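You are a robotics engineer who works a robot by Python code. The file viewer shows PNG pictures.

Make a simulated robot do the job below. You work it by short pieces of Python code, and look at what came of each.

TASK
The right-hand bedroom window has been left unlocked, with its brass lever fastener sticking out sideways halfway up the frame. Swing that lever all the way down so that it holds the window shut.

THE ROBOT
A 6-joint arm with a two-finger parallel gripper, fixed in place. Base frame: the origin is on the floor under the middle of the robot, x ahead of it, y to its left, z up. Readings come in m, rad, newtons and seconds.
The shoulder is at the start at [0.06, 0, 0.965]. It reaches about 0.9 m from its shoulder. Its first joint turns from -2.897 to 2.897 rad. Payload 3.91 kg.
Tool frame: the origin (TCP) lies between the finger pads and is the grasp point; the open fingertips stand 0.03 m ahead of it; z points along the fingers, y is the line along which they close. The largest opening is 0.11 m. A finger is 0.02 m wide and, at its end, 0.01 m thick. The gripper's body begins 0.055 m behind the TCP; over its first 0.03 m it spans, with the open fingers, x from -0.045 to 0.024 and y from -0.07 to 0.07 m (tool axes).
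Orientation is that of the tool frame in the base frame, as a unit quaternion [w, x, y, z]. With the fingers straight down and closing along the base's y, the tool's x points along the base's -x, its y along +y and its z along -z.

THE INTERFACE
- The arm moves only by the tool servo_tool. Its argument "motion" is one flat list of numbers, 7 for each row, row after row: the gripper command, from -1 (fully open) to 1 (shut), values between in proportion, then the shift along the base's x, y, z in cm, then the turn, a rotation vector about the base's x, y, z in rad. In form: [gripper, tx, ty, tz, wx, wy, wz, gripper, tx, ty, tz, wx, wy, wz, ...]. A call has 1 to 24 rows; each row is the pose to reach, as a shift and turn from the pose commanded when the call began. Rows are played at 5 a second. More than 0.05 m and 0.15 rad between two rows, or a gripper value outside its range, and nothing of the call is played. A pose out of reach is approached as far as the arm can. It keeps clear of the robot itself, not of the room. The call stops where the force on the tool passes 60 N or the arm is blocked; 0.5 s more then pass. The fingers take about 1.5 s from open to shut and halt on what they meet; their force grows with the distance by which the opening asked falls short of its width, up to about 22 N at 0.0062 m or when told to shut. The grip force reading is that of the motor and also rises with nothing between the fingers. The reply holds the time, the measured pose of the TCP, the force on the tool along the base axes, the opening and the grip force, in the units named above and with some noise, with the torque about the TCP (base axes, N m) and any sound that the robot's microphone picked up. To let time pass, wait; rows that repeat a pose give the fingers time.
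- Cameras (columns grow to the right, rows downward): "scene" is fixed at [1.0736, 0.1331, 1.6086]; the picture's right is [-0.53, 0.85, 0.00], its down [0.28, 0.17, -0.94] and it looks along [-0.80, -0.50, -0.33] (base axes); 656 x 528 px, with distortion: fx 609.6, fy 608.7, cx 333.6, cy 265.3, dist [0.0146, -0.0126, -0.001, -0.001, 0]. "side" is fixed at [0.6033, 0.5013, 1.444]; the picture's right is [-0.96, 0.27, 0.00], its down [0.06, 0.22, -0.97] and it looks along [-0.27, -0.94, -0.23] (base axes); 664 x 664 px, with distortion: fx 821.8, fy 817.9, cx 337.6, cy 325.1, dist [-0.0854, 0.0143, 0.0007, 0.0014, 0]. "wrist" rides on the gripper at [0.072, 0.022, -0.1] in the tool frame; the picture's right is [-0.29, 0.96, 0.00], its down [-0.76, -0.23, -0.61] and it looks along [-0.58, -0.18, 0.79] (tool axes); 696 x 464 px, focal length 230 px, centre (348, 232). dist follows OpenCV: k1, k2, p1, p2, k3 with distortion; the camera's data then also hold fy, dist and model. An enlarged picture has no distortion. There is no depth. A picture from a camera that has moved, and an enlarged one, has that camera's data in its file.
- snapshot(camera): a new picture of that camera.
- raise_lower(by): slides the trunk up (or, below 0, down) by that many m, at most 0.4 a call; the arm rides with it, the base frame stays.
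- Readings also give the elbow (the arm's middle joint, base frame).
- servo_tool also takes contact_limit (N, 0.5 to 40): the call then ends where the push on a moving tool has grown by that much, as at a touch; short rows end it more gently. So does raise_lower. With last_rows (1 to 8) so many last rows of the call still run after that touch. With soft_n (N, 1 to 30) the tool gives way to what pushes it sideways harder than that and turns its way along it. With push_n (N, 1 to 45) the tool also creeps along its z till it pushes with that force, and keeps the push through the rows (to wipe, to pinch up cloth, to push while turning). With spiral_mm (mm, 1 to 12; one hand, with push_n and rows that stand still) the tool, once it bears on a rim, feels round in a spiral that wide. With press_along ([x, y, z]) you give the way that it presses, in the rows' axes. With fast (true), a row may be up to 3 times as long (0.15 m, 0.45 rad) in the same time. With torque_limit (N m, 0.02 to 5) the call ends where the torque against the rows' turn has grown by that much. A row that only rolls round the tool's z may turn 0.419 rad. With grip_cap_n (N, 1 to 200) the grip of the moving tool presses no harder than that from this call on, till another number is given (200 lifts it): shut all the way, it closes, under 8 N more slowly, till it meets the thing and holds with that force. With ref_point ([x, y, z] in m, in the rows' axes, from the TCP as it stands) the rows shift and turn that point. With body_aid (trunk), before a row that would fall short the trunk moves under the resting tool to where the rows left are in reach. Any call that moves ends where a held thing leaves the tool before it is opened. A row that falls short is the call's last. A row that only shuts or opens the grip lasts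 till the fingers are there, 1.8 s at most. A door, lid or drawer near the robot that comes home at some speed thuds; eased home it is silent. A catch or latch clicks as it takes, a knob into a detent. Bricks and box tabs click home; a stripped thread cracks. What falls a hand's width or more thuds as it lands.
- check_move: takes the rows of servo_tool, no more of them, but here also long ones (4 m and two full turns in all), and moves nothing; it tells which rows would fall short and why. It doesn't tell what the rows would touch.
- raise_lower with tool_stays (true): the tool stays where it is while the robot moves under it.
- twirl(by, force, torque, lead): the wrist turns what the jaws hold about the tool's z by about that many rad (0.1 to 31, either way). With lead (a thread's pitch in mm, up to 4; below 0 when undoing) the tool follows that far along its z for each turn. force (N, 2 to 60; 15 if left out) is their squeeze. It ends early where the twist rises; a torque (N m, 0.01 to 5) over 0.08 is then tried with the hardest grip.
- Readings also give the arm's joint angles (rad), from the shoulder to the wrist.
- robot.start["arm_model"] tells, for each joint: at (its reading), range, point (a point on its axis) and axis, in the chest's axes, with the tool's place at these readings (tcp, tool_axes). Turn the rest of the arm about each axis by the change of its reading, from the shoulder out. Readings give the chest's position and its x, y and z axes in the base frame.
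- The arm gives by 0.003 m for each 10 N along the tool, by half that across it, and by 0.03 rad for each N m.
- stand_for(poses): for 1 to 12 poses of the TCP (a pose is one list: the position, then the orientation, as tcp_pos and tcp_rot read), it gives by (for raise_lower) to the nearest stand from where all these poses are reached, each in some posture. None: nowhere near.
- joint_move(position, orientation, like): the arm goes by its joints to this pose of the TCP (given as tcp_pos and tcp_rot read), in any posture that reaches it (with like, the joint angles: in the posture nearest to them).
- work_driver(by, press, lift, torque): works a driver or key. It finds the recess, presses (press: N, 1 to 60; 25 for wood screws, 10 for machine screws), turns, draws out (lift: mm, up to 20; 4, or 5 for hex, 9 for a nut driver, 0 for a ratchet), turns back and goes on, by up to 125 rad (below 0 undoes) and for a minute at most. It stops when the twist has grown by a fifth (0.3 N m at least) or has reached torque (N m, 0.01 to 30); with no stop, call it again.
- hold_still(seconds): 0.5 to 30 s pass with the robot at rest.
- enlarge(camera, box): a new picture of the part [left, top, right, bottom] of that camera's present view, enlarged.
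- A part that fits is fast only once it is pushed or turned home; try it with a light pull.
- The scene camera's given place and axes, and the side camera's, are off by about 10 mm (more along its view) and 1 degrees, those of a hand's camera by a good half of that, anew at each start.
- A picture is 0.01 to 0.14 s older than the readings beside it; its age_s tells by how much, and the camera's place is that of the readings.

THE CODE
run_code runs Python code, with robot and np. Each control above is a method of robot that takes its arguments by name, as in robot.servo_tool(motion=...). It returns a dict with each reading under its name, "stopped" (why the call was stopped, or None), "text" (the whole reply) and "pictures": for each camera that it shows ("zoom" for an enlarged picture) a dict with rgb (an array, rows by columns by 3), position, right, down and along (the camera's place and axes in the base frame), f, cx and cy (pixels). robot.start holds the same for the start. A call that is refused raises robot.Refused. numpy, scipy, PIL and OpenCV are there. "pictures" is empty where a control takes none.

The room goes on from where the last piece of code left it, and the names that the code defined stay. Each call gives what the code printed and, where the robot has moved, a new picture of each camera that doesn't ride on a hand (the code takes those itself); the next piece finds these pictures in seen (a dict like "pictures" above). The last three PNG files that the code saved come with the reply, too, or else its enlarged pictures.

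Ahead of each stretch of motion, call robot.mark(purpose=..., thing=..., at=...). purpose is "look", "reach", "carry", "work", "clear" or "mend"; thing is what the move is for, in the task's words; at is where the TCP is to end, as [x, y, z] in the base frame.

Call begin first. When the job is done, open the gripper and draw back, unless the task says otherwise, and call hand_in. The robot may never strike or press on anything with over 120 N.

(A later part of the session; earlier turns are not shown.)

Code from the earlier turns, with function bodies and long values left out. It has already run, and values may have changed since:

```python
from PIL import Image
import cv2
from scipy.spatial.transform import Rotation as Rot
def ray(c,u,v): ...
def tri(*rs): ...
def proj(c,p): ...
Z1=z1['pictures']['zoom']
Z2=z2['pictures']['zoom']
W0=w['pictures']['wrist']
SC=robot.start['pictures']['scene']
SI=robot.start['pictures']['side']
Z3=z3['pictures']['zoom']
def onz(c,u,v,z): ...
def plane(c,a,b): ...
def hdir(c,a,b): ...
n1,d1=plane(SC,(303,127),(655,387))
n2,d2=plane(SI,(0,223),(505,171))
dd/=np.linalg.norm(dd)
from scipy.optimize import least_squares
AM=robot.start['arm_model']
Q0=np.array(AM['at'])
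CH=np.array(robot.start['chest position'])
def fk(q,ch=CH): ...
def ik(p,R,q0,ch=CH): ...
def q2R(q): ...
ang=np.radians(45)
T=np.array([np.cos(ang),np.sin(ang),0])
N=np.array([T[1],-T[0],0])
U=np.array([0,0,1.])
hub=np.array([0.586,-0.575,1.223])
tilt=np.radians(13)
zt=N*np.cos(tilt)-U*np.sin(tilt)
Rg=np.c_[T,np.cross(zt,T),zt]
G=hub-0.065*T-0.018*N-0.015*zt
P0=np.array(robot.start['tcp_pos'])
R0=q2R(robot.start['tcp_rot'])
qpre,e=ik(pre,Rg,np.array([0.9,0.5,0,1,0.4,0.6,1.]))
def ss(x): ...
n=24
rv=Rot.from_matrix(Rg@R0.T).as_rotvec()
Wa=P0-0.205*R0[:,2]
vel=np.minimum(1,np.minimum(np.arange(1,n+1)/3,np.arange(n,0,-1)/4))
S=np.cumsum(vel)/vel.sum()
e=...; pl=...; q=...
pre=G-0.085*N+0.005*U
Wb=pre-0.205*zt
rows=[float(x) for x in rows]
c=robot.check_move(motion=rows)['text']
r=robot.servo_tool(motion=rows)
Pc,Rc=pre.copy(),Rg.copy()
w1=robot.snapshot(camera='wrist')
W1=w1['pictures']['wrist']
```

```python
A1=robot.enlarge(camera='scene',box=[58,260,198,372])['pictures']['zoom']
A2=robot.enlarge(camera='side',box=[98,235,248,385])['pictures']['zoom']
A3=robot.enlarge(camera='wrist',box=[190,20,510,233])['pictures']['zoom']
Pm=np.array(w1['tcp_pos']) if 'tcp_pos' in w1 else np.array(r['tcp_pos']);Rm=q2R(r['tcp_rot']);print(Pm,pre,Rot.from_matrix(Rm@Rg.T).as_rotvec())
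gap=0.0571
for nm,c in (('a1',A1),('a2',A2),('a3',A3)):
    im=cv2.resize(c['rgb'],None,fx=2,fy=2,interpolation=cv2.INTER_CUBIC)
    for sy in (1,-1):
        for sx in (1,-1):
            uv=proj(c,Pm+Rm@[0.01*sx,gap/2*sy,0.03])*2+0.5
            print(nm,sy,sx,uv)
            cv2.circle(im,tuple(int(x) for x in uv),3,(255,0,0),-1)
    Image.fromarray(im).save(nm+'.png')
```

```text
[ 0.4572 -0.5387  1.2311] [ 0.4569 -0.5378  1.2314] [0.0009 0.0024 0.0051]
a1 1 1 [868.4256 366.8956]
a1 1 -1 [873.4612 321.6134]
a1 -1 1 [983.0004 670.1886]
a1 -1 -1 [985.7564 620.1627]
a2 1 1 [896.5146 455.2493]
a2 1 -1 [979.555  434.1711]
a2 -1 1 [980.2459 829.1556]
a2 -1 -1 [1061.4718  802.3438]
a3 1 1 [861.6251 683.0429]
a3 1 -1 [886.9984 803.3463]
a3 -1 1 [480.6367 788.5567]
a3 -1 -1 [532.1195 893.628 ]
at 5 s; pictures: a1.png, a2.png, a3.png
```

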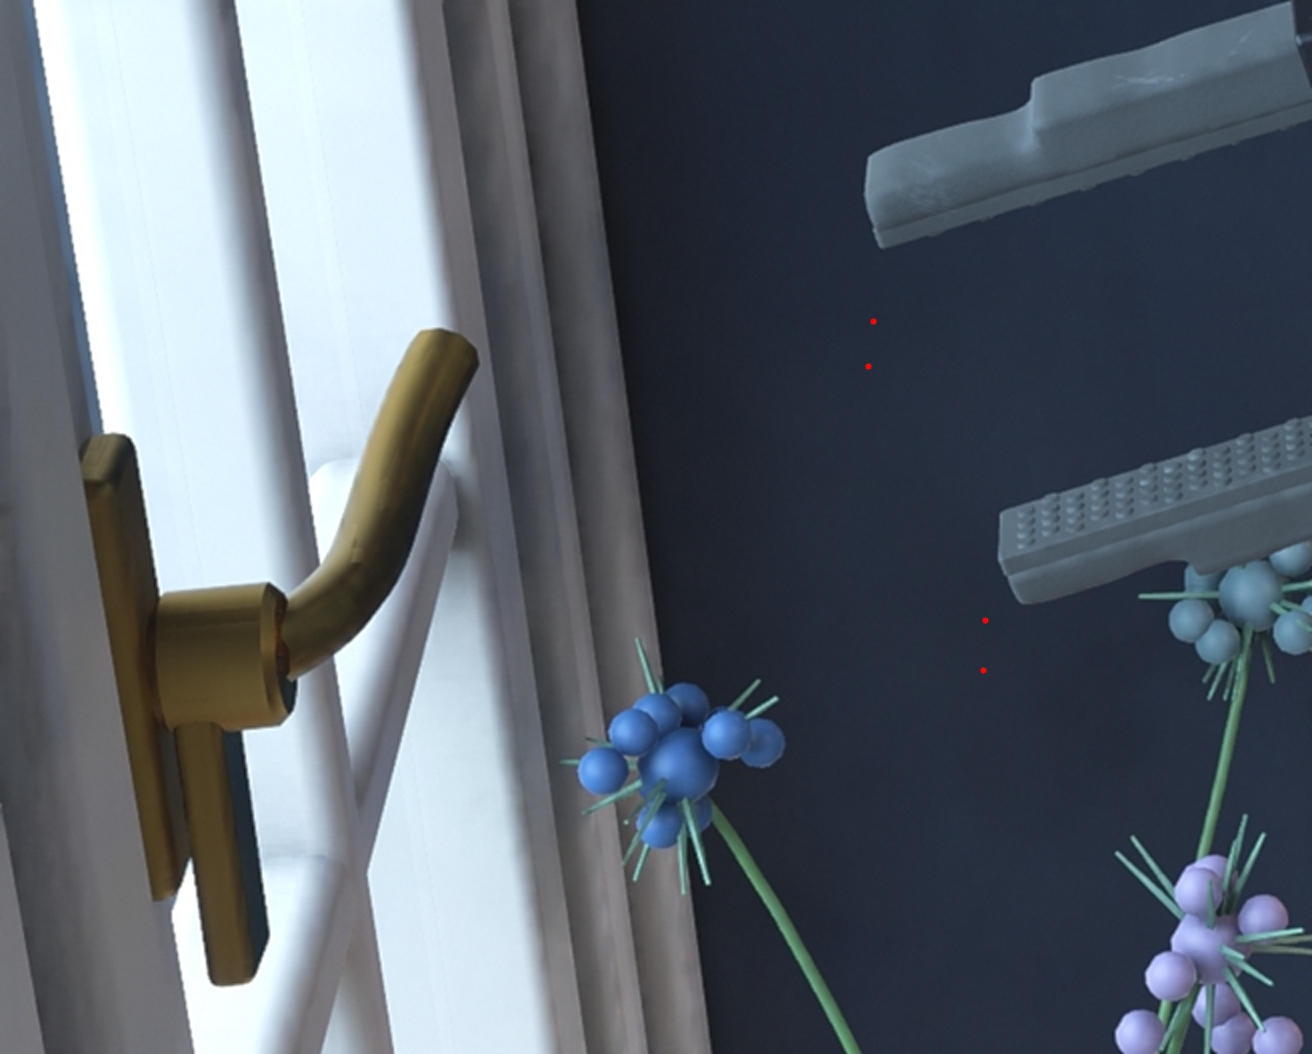

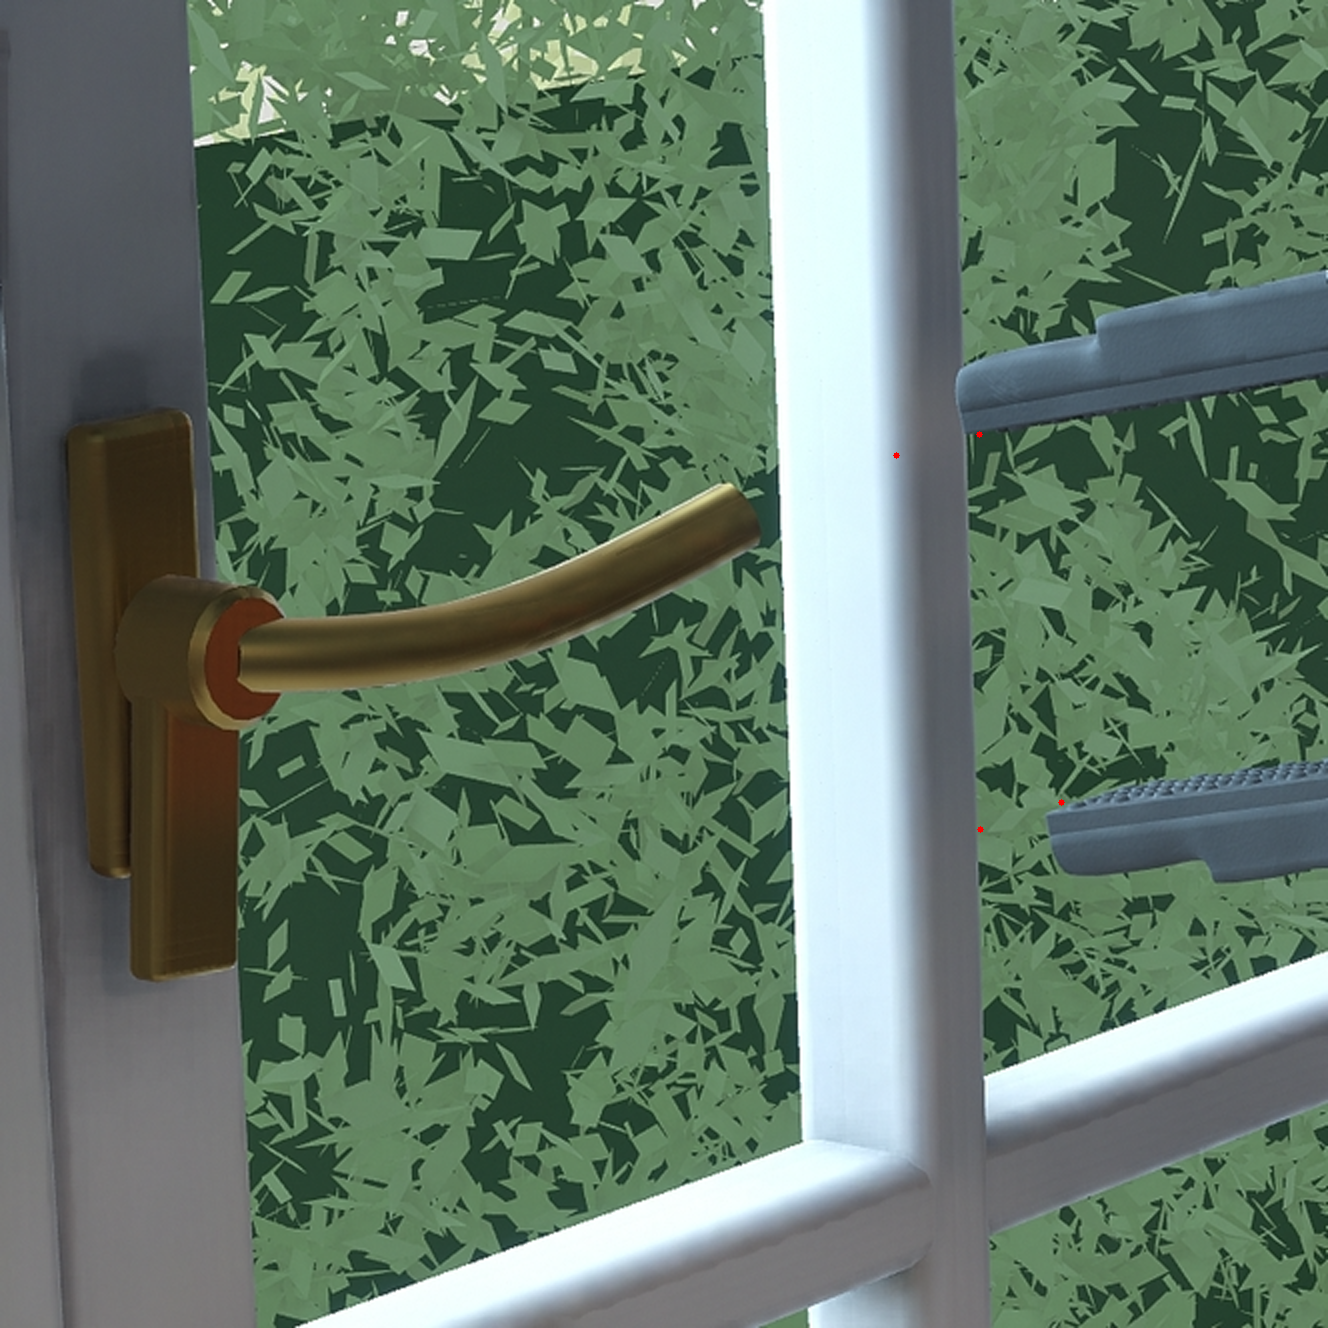

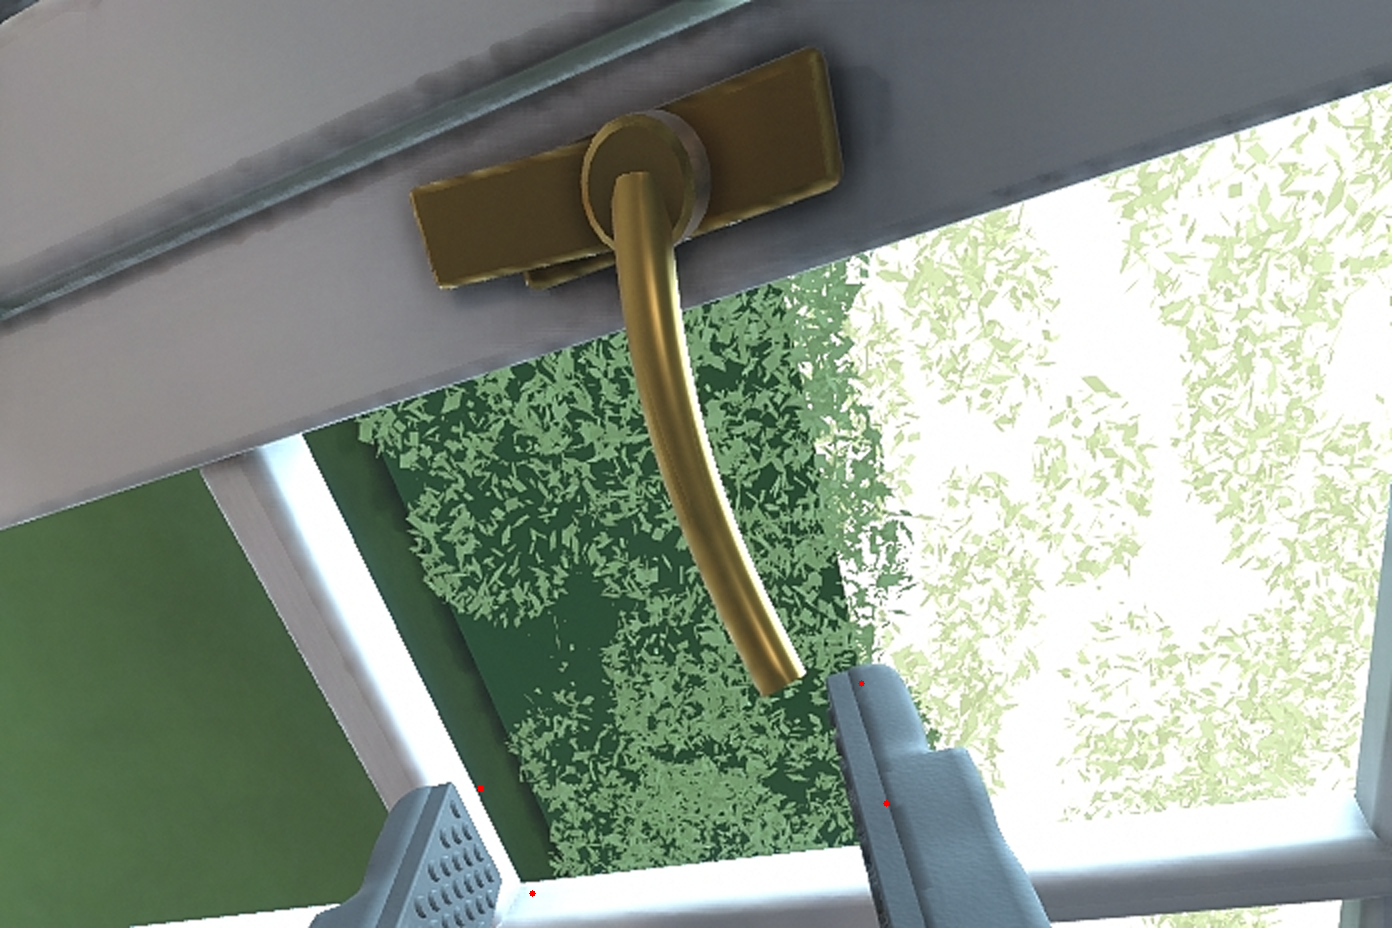

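```python
h=lambda u,v:((u-0.5)/2,(v-0.5)/2)
cams={'A1':(A1,0,None),'A2':(A2,1,None),'A3':(A3,2,Rm),'Z3':(Z3,2,R0),'SC':(SC,0,None),'SI':(SI,1,None),'W1':(W1,2,Rm),'W0':(W0,2,R0)}
def corr(nm,x):
    c,i,F=cams[nm];F=np.eye(3) if F is None else F
    d=dict(c);Rr=Rot.from_rotvec(F@x[6*i+3:6*i+6]).as_matrix()
    d['position']=c['position']+F@x[6*i:6*i+3]
    for k in ('right','down','along'): d[k]=Rr@c[k]
    return d
ft=lambda sx,sy:Pm+Rm@[0.01*sx,gap/2*sy,0.03]
known=[('A1',ft(1,1),h(884,248)),('A1',ft(1,-1),h(1002,560)),('A1',ft(-1,-1),h(1002,511)),('A2',ft(1,1),h(966,433)),('A2',ft(1,-1),h(1050,813)),
('A3',ft(1,1),h(829,676)),('A3',ft(1,-1),h(449,783)),('A3',ft(-1,-1),h(502,884)),
('SI',P0+[0.01,-0.055,-0.03],h(1001,936)),('SI',P0+[-0.01,-0.055,-0.03],h(1053,933))]
unk={'hub':[('A1',h(283,655)),('A2',h(243,658)),('A3',h(637,181)),('Z3',(237,259))],
'tip':[('A1',h(448,352)),('A2',h(742,514)),('A3',h(782,686))],
'tgL':[('A1',h(254,980)),('A2',h(152,980)),('A3',h(413,192)),('Z3',(395,128))],
'tgR':[('A1',h(269,937)),('A2',h(236,966)),('A3',h(440,286)),('Z3',(350,118))],
'plL':[('A1',h(118,482)),('A2',h(105,425)),('A3',h(815,50)),('Z3',(190,392))],
'plR':[('A1',h(133,437)),('A2',h(190,412)),('A3',h(838,185)),('Z3',(123,386))],
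'f1':[('SC',h(261,682)),('SI',h(574,772))],'f2':[('SC',h(384,645)),('SI',h(752,789))]}
names=list(unk)
x0=np.r_[np.zeros(18),np.concatenate([tri(*[ray(cams[c][0],*uv) for c,uv in unk[k]])[0] for k in names])]
def er(c,p,uv):
    return (proj(c,p)-uv)/c['f']*((p-c['position'])@c['along'])
def res(x):
    C={k:corr(k,x) for k in cams};o=[]
    for c,p,uv in known:o+=list(er(C[c],p,uv)/0.0008)
    for i,k in enumerate(names):
        for c,uv in unk[k]:o+=list(er(C[c],x[18+3*i:21+3*i],uv)/(0.002 if k[0]=='f' else 0.001))
    sg=np.array(([0.008]*3+[0.012]*3)*2+[0.004]*3+[0.007]*3)
    return np.r_[o,x[:18]/sg]
so=least_squares(res,x0);X=so.x;print(np.abs(so.fun).max(),so.cost,X[:18])
C={k:corr(k,X) for k in cams};PT={k:X[18+3*i:21+3*i] for i,k in enumerate(names)}
hub=PT['hub'];B=np.array([T,N,U])
for k in names:print(k,PT[k],B@(PT[k]-hub))
print('dirs',hdir(C['SC'],(306,397),(353,527)),hdir(C['SI'],(541,565),(476,662)),hdir(C['W0'],(0,25),(440,230)),hdir(C['W1'],h(0,253),h(412,590)),hdir(C['SI'],h(270,1322),h(600,1060)),hdir(C['W1'],h(255,325),h(386,470)))
# lever centre line
l1=[h(*p) for p in [(283,655),(320,622),(355,590),(380,535),(400,470),(422,405),(448,352)]]
l2=[h(*p) for p in [(243,658),(300,655),(400,650),(470,637),(550,610),(650,562),(742,514)]]
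def dense(l): l=np.array(l);s=np.linspace(0,len(l)-1,60);return np.c_[np.interp(s,range(len(l)),l[:,0]),np.interp(s,range(len(l)),l[:,1])]
R1s=[ray(C['A1'],*p) for p in dense(l1)];R2s=[ray(C['A2'],*p) for p in dense(l2)]
for p in [(645,260),(656,340),(673,420),(699,500),(731,580),(760,645)]:
    r3=ray(C['A3'],*h(*p))
    best=min((tri(a,b,r3) for a in R1s for b in R2s),key=lambda t:sum(e*e for e in t[1]))
    print(B@(best[0]-hub),best[1])
```

```text
1.4092440076630106 14.235159077157594 [ 0.0041 -0.0003 -0.0049  0.0059 -0.0129 -0.0009 -0.0056  0.0054 -0.0038
 -0.0009  0.0087  0.0169 -0.0002  0.0054 -0.0037  0.0022 -0.0022  0.0019]
hub [ 0.5953 -0.5765  1.2194] [0. 0. 0.]
tip [ 0.5173 -0.6341  1.2269] [-0.0958 -0.0145  0.0075]
tgL [ 0.6106 -0.5748  1.1711] [ 0.0121  0.0096 -0.0483]
tgR [ 0.5988 -0.5862  1.1698] [-0.0044  0.0093 -0.0496]
plL [ 0.6141 -0.5821  1.2533] [0.0093 0.0172 0.0339]
plR [ 0.6011 -0.5973  1.2527] [-0.0106  0.0188  0.0333]
f1 [ 0.329  -0.8317  1.0172] [-0.3687 -0.0079 -0.2022]
f2 [ 0.1727 -0.811   0.9989] [-0.4646 -0.133  -0.2205]
dirs 45.29698522363405 45.15352624701072 45.91706046556969 48.028516173084405 47.248337039761566 45.04688854322114
[-0.0112 -0.0027 -0.0014] [0.0, 0.0001, 0.0001]
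[-0.024  -0.005  -0.0029] [0.0002, 0.0, 0.0002]
[-0.0382 -0.0069 -0.0034] [0.0003, 0.0002, 0.0002]
[-0.0541 -0.0086 -0.0019] [0.0003, 0.0002, 0.0003]
[-0.0714 -0.0097  0.0008] [0.0003, 0.0002, 0.0004]
[-0.0864 -0.0111  0.0037] [0.0001, 0.0005, 0.0005]
at 5 s; pictures: none, as the robot has not moved
```

```python
L=hub-0.065*T-0.0093*N-0.0003*U
ang=np.radians(45.5);T=np.array([np.cos(ang),np.sin(ang),0]);N=np.array([T[1],-T[0],0]);B=np.array([T,N,U])
Rg2=Rot.from_rotvec(-N*np.radians(8)).as_matrix()@Rg
G=L-0.016*Rg2[:,2]
off=Pm-pre
Gc=G-off
q=np.array(r['joint angles'])
for a in (0,30,60,90,100):
    Ra=Rot.from_rotvec(N*np.radians(a)).as_matrix();q,e=ik(hub+Ra@(G-hub),Ra@Rg2,q);print(a,q)
def row(g,p,R): return [float(x) for x in (g,*((p-Pc)*100),*Rot.from_matrix(R@Rc.T).as_rotvec())]
rv=Rot.from_matrix(Rg2@Rc.T).as_rotvec();rows=[]
for i in range(1,9):
    s=ss(i/8);rows+=row(0.35*s,Pc+(Gc-Pc)*s,Rot.from_rotvec(rv*s).as_matrix()@Rc)
rows+=row(1,Gc,Rg2)
robot.mark(purpose='reach',thing='brass lever fastener',at=[float(x) for x in G])
r=robot.servo_tool(motion=rows);print(r['text'],G)
Pc,Rc=Gc.copy(),Rg2.copy()
def look():
    a=robot.enlarge(camera='scene',box=[30,260,205,400])['pictures']['zoom']
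    b=robot.enlarge(camera='side',box=[50,235,250,435])['pictures']['zoom']
    c=robot.snapshot(camera='wrist')['pictures']['wrist']
    for n_,p in (('a',a),('b',b),('c',c)): Image.fromarray(p['rgb']).save(n_+'.png')
    return a,b,c
pics=look()
```

```text
0 [0.9387 0.7674 0.     0.6546 0.3144 0.3909 1.1084]
30 [0.9677 0.7765 0.     0.7416 0.7836 0.377  1.1584]
60 [0.963  0.7864 0.     0.8389 1.3072 0.3703 1.1483]
90 [0.9257 0.7941 0.     0.9217 1.8272 0.3854 1.1452]
100 [0.9074 0.7954 0.     0.9426 1.9887 0.393  1.1582]
time: 8.8
tcp_pos: [0.532, -0.605, 1.2226]
tcp_rot: [0.594, 0.707, 0.335, 0.188]
wrist_force: [2.5, -3.9, 1.9]
wrist_torque: [0.05, 0.01, 0.03]
finger_gap: 0.0119
finger_force: 21.7
joint angles: [0.939, 0.763, 0.0, 0.67, 0.314, 0.38, 1.114]
elbow: [0.196, -0.1851, 1.2473]
joints allow a turn about the tool's z of: [1.92, -4.014]
trunk travel left (down, up): [-0.405, 0.185]
chest position: [0.001, -0.002, 0.9692]
chest axes: [[1.0, -0.0001, -0.0008], [0.0001, 1.0, 0.0011], [0.0008, -0.0011, 1.0]] [ 0.5321 -0.6045  1.2226]
at 9 s; pictures: scene, side, a.png, b.png, c.png
```

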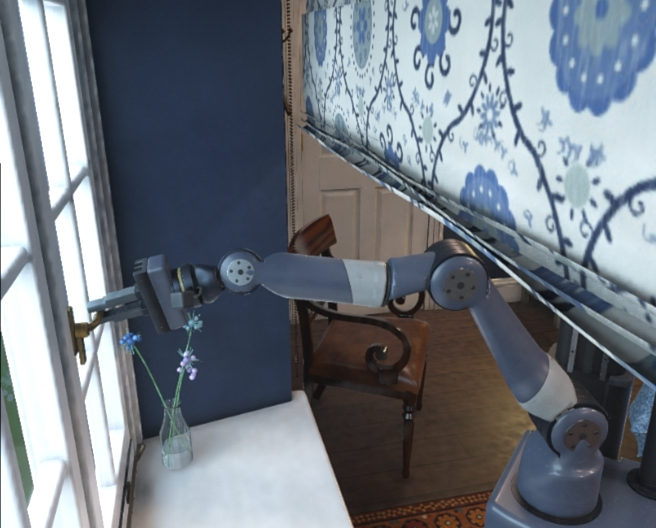

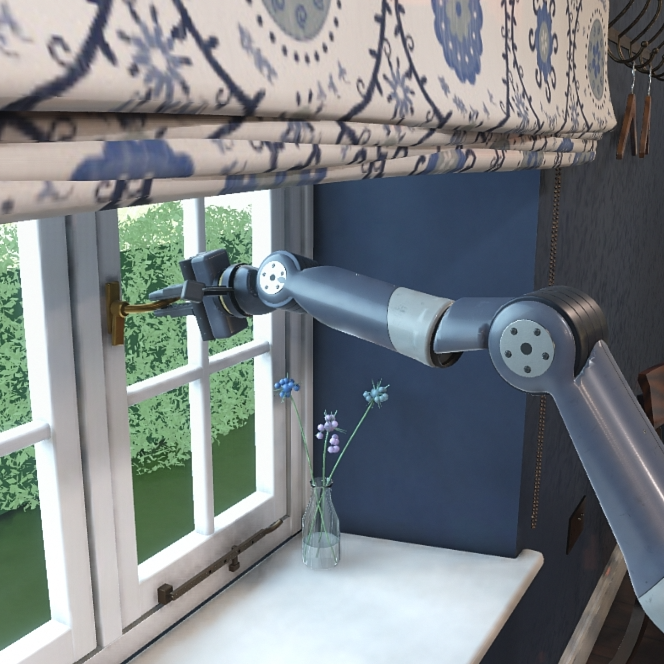

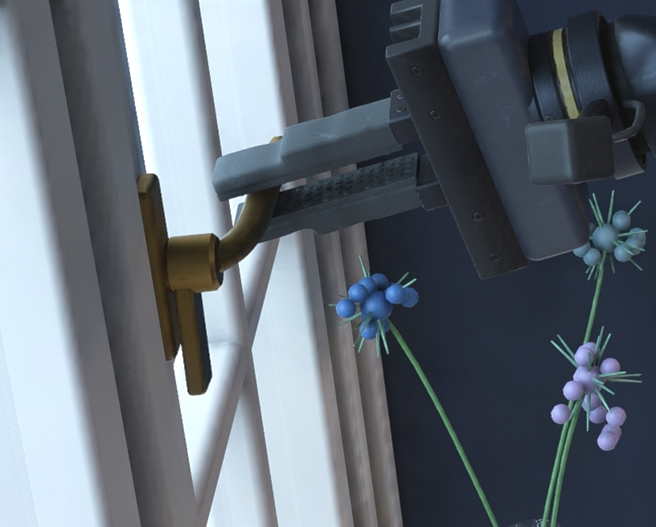

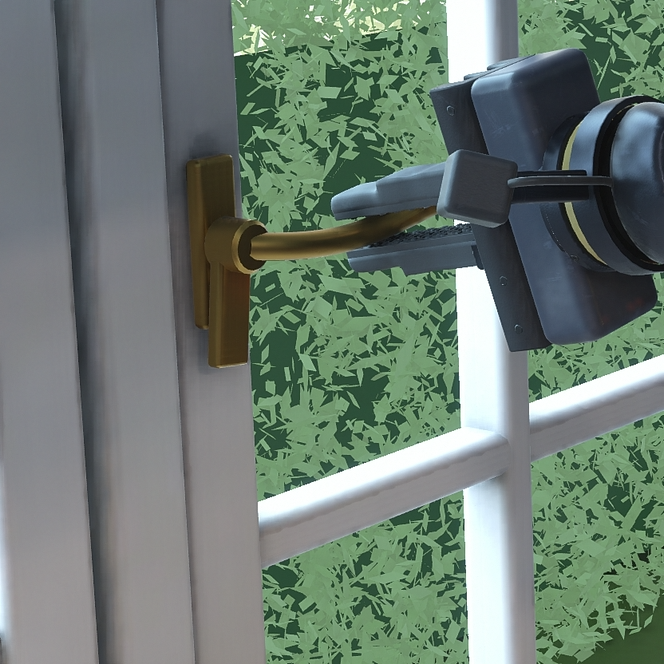

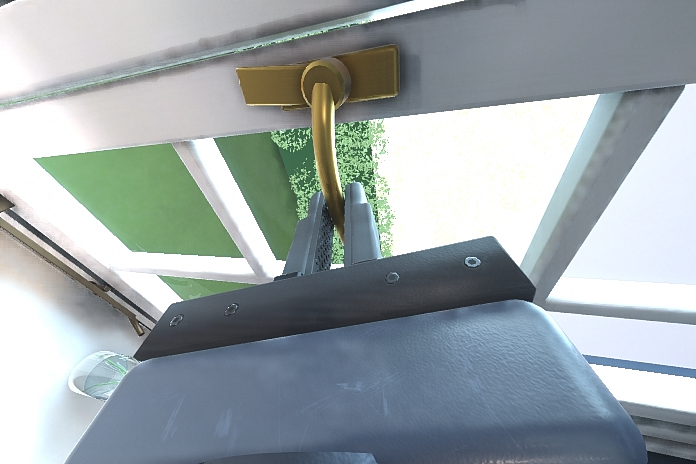

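```python
def arc(a):
    Ra=Rot.from_rotvec(N*np.radians(a)).as_matrix();return hub+Ra@(G-hub)-off,Ra@Rg2
n=18;vel=np.minimum(1,np.minimum(np.arange(1,n+1)/2,np.arange(n,0,-1)/4));As=84*np.cumsum(vel)/vel.sum()
rows=[]
for a in As: rows+=row(1,*arc(a))
robot.mark(purpose='work',thing='brass lever fastener',at=[float(x) for x in arc(84)[0]])
r=robot.servo_tool(motion=rows,contact_limit=22);print(r['text'])
def rep(r):
    p=B@(np.array(r['tcp_pos'])-hub);g=B@(G-hub)
    print('pos angle',np.degrees(np.arctan2(-p[2],-p[0])-np.arctan2(-g[2],-g[0])),'rot',np.degrees(Rot.from_matrix(q2R(r['tcp_rot'])@Rg2.T).as_rotvec()@N),'F(t,n,u)',B@r['wrist_force'],'M hub',N@(np.array(r['wrist_torque'])+np.cross(np.array(r['tcp_pos'])-hub,r['wrist_force'])))
rep(r);pics=look()
```

```text
time: 13.3
tcp_pos: [0.5698, -0.5666, 1.1562]
tcp_rot: [0.265, 0.719, -0.113, 0.632]
wrist_force: [4.3, -1.8, 1.1]
wrist_torque: [-0.22, 0.0, 0.05]
finger_gap: 0.0119
finger_force: 22.2
joint angles: [0.937, 0.796, 0.0, 0.913, 1.752, 0.391, 1.11]
elbow: [0.2012, -0.1935, 1.2426]
joints allow a turn about the tool's z of: [1.92, -4.014]
trunk travel left (down, up): [-0.405, 0.185]
chest position: [0.0011, -0.0016, 0.9691]
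chest axes: [[1.0, 0.0, -0.0009], [0.0, 1.0, 0.0008], [0.0009, -0.0008, 1.0]]
pos angle 83.20232119316591 rot 83.77103576941501 F(t,n,u) [1.7301 4.3286 1.1   ] M hub -0.059451880499917065
at 13 s; pictures: scene, side, a.png, b.png, c.png
```

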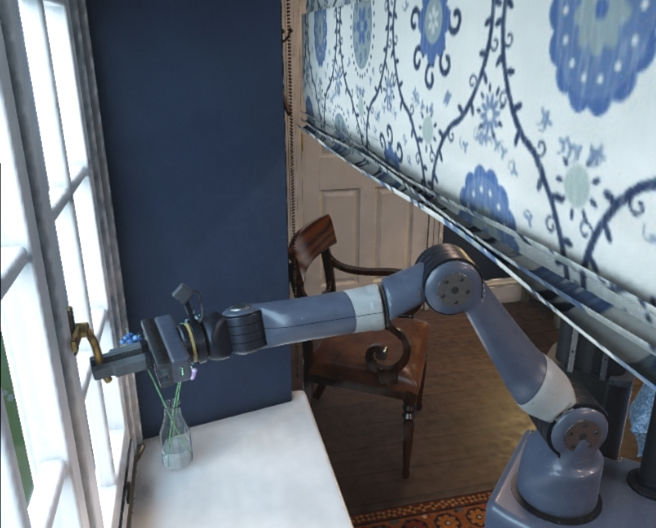

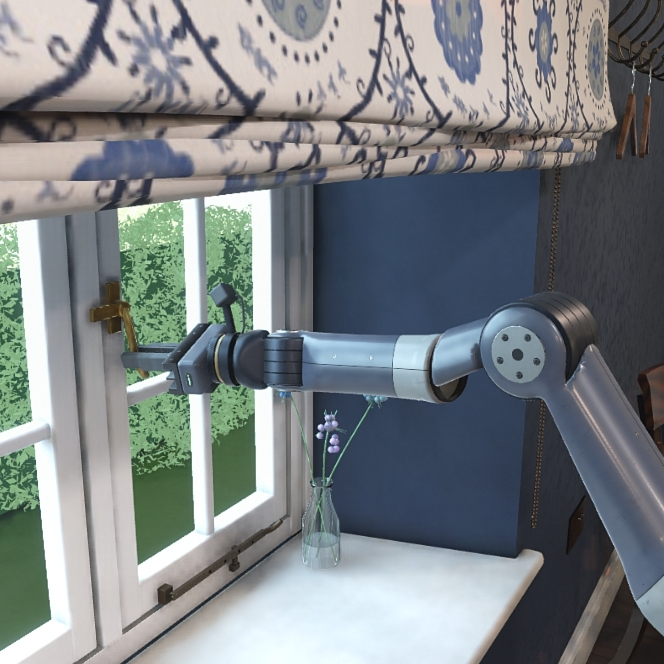

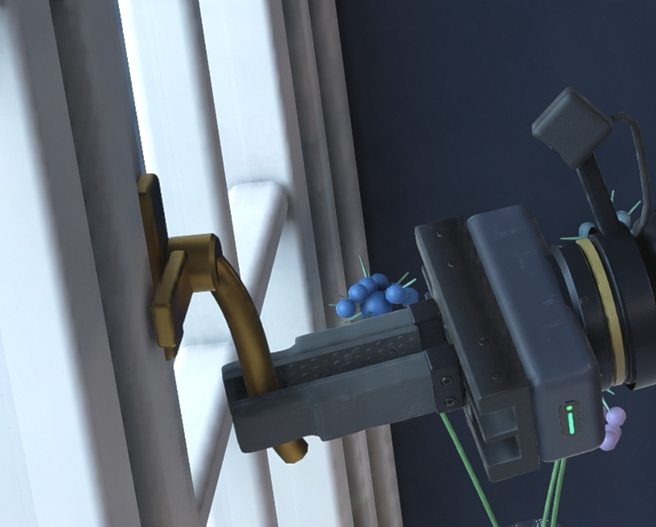

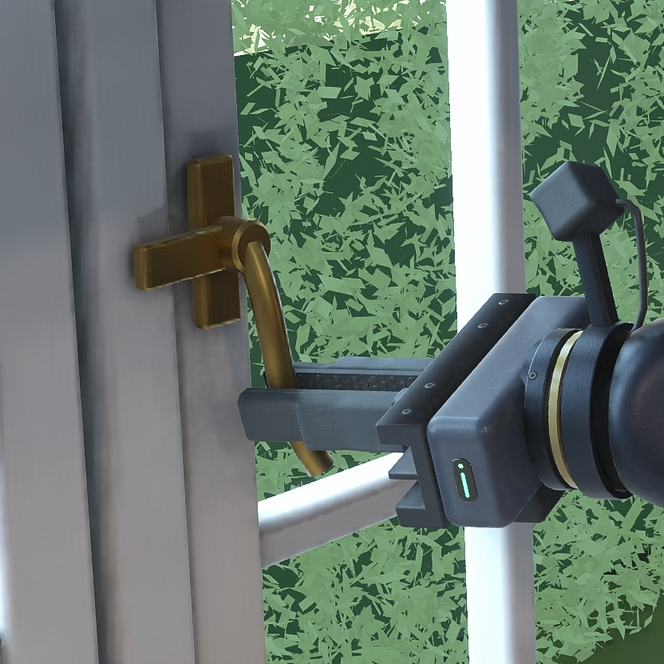

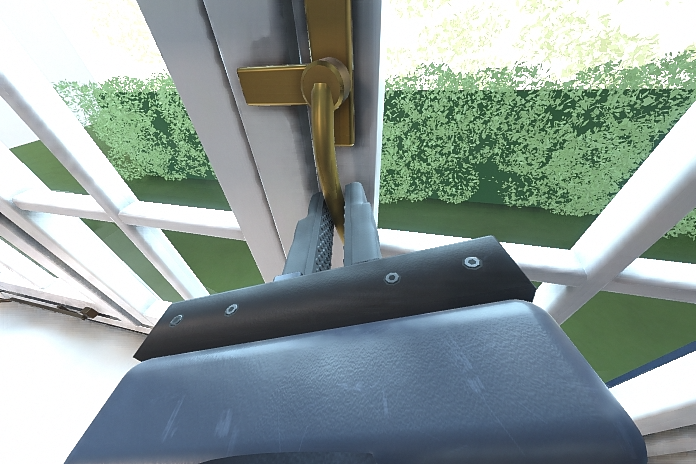

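```python
Pc,Rc=arc(84);rows=[]
for a in np.arange(85.5,99.1,1.5): rows+=row(1,*arc(a))
robot.mark(purpose='work',thing='brass lever fastener',at=[float(x) for x in arc(90)[0]])
r=robot.servo_tool(motion=rows,contact_limit=8);print(r['text']);rep(r);pics=look()
```

```text
time: 14.7
tcp_pos: [0.57, -0.5661, 1.1565]
tcp_rot: [0.25, 0.71, -0.137, 0.644]
wrist_force: [-0.8, -3.1, 0.5]
wrist_torque: [-0.3, 0.17, 0.06]
finger_gap: 0.0126
finger_force: 21.7
joint angles: [0.935, 0.794, 0.0, 0.922, 1.815, 0.387, 1.11]
elbow: [0.202, -0.1905, 1.2406]
joints allow a turn about the tool's z of: [1.745, -4.189]
trunk travel left (down, up): [-0.405, 0.185]
chest position: [0.0007, -0.0018, 0.9691]
chest axes: [[1.0, 0.0003, -0.0005], [-0.0003, 1.0, 0.001], [0.0005, -0.001, 1.0]]
stopped in row 4: the force on the tool changed by as much as was asked; the commanded pose now lies on the row's line, as far along as the tool got
pos angle 83.59721071727681 rot 87.3834817097444 F(t,n,u) [-2.7718  1.6022  0.5   ] M hub -0.5126067421921041
at 15 s; pictures: scene, side, a.png, b.png, c.png
```

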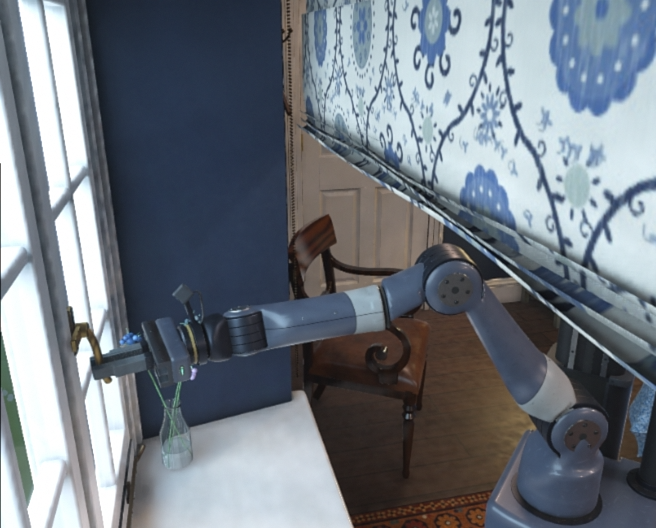

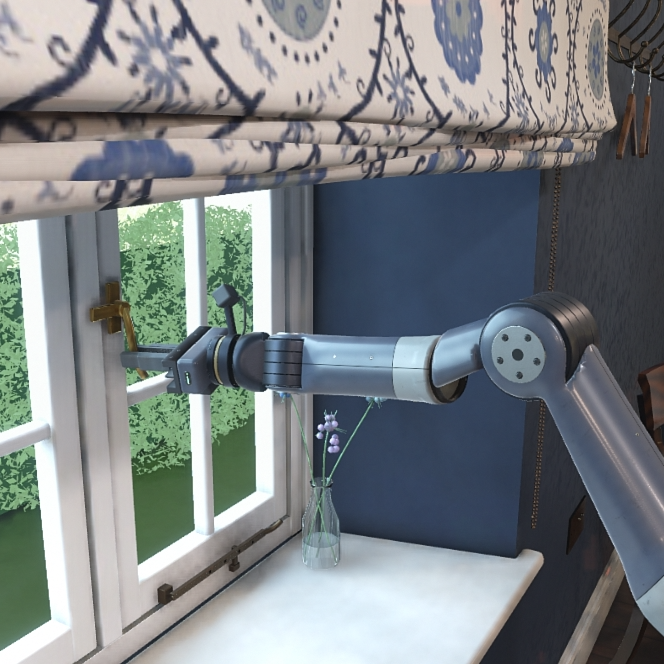

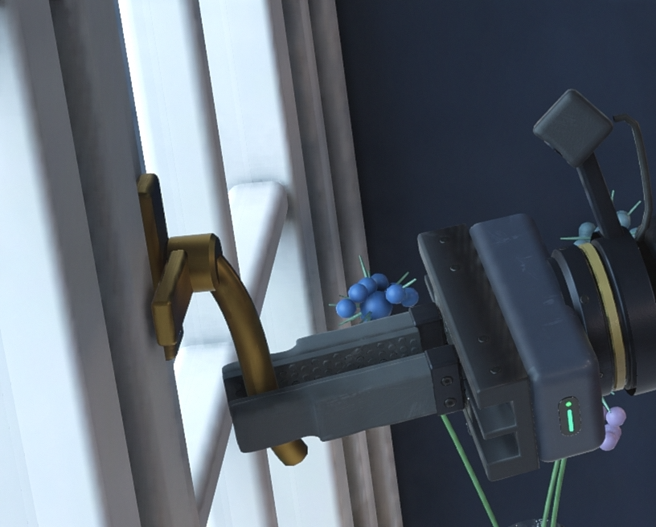

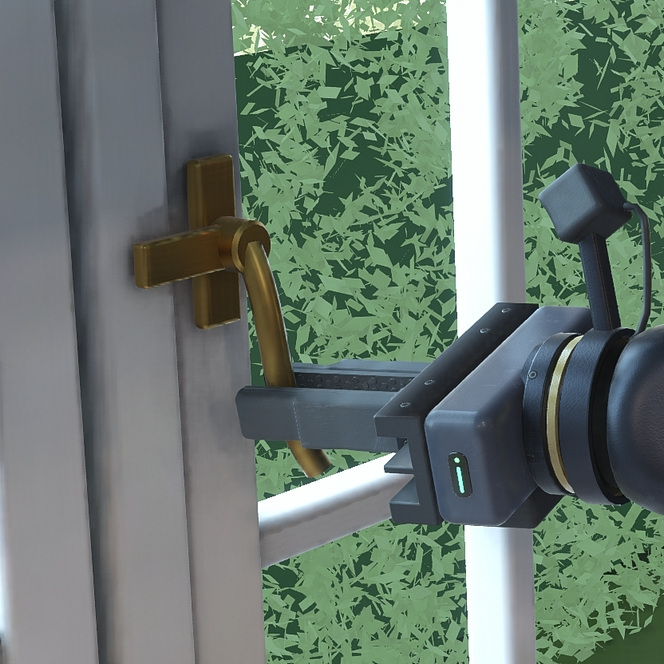

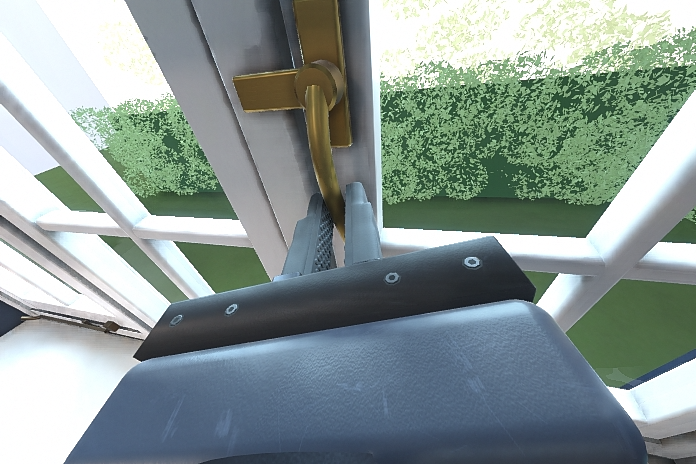

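```python
E=robot.enlarge(camera='side',box=[60,255,180,375])['pictures']['zoom']
E2=robot.enlarge(camera='wrist',box=[190,10,400,150])['pictures']['zoom']
cams['E']=(E,1,None);cams['E2']=(E2,2,q2R(r['tcp_rot']))
outs=[]
for k in ('E','E2'):
    c=corr(k,X);g=np.linspace(-0.07,0.07,560);uu,vv=np.meshgrid(g,g)
    Pq=hub+0.0095*N-uu[...,None]*T-vv[...,None]*U-c['position']
    z=Pq@c['along'];mx=(c['cx']+c['f']*(Pq@c['right'])/z).astype('f4');my=(c['cy']+c['f']*(Pq@c['down'])/z).astype('f4')
    im=cv2.remap(c['rgb'],mx,my,cv2.INTER_LINEAR)
    for y in (240,320): im[y,::3]=(255,0,0)
    outs.append(im)
Image.fromarray(np.hstack(outs)).save('rect.png')
```

```text
at 15 s; pictures: rect.png
```

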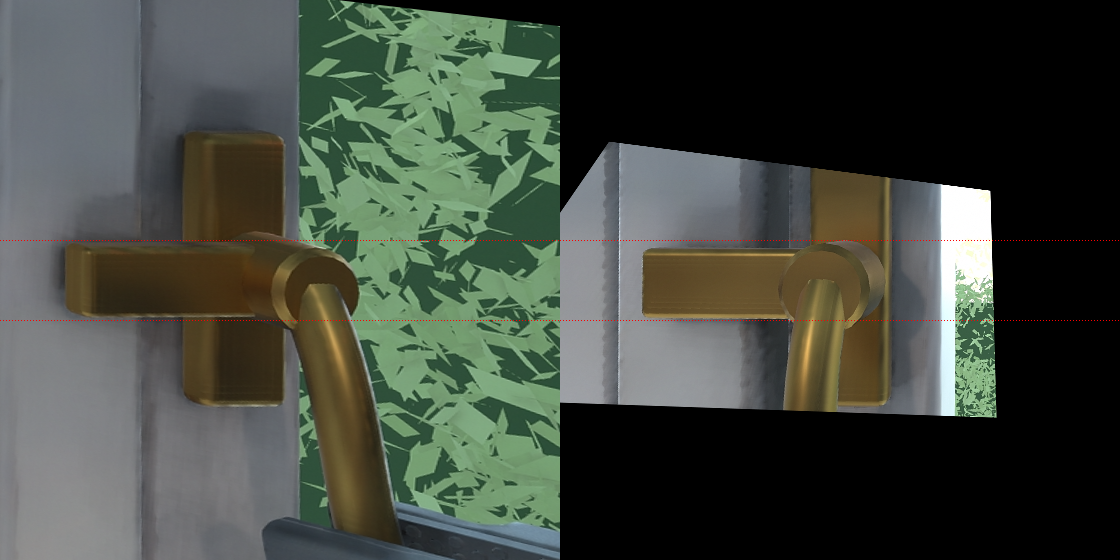

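```python
rows=[0.3,0,0,0,0,0,0]
for i in range(1,10):
    s=ss(i/9);rows+=[0.3-1.3*ss((i-1)/8),*(-N*16*s),0,0,0]
robot.mark(purpose='clear',thing='brass lever fastener',at=[float(x) for x in np.array(r['tcp_pos'])-0.16*N])
r=robot.servo_tool(motion=[float(x) for x in rows]);print(r['text']);pics=look()
```

```text
time: 17.6
tcp_pos: [0.456, -0.4523, 1.1544]
tcp_rot: [0.241, 0.708, -0.141, 0.648]
wrist_force: [-1.1, 0.8, 0.3]
wrist_torque: [-0.02, -0.01, -0.01]
finger_gap: 0.11
finger_force: 0.0
joint angles: [1.002, 0.386, 0.0, 1.569, 2.168, 0.555, 0.716]
elbow: [0.1188, -0.0906, 1.3132]
joints allow a turn about the tool's z of: [2.269, -3.665]
trunk travel left (down, up): [-0.405, 0.185]
chest position: [0.0001, -0.0014, 0.9682]
chest axes: [[1.0, 0.0, -0.0003], [0.0, 1.0, 0.0003], [0.0003, -0.0003, 1.0]]
at 18 s; pictures: scene, side, a.png, b.png, c.png
```

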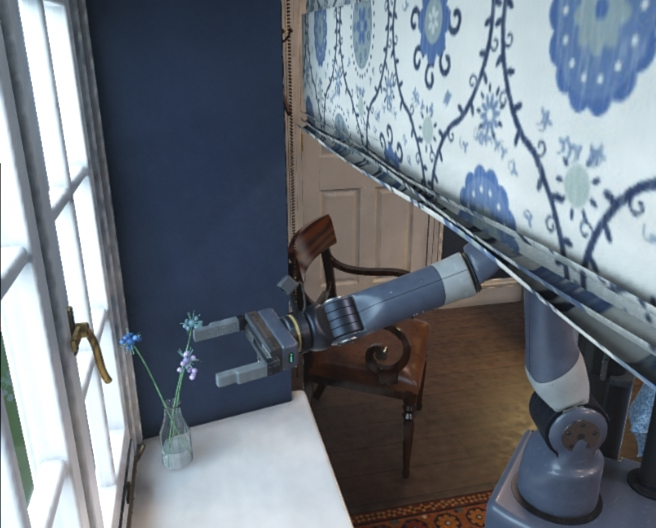

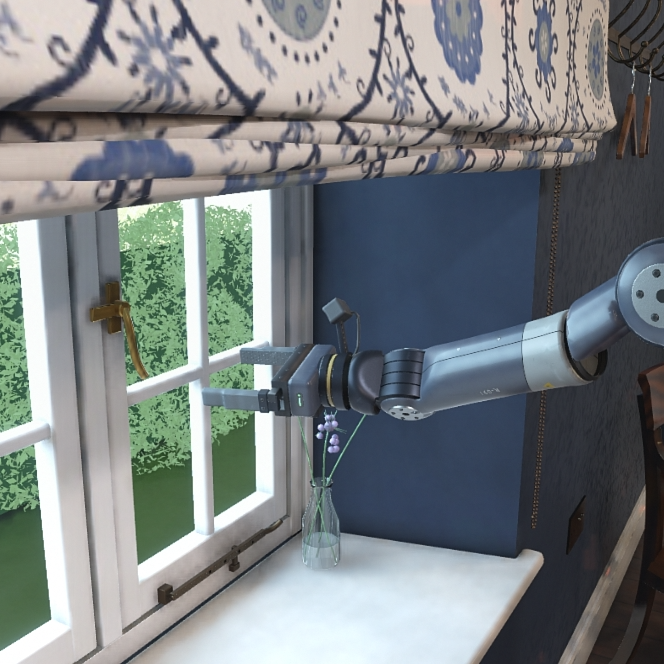

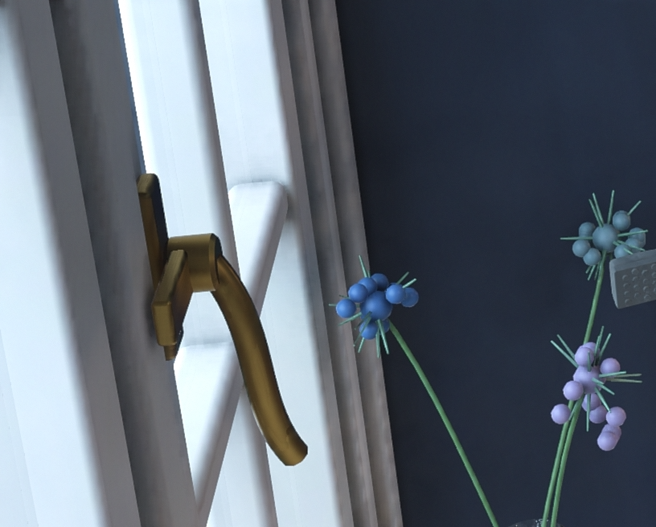

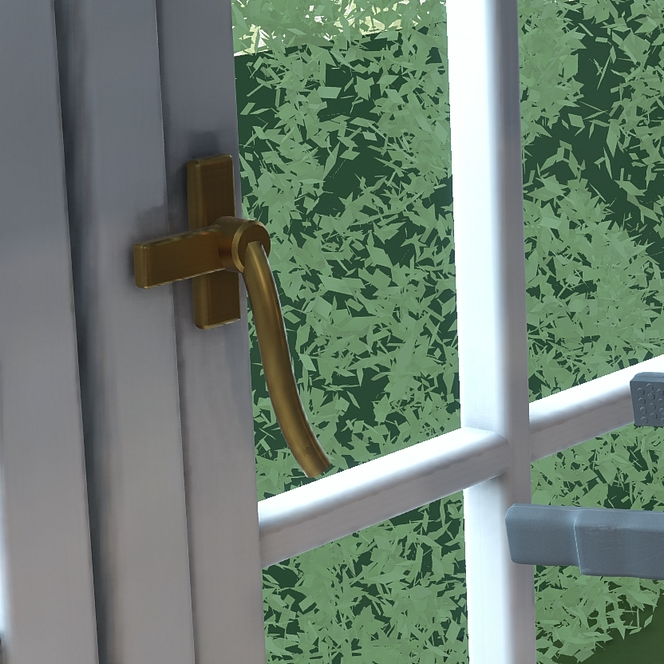

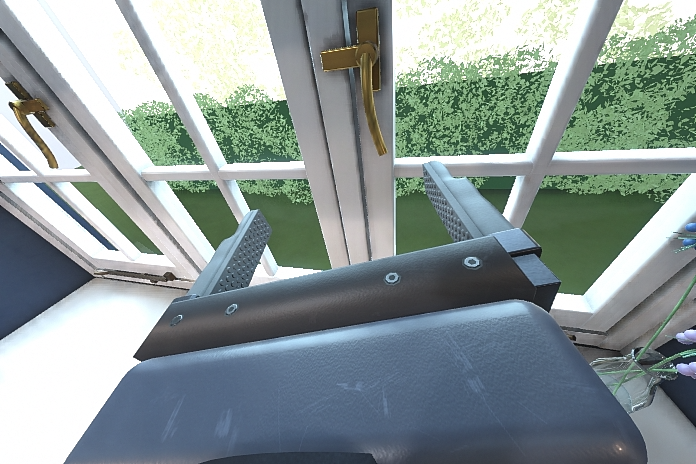

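Request:
hand_in()

```text
Handed in.
```

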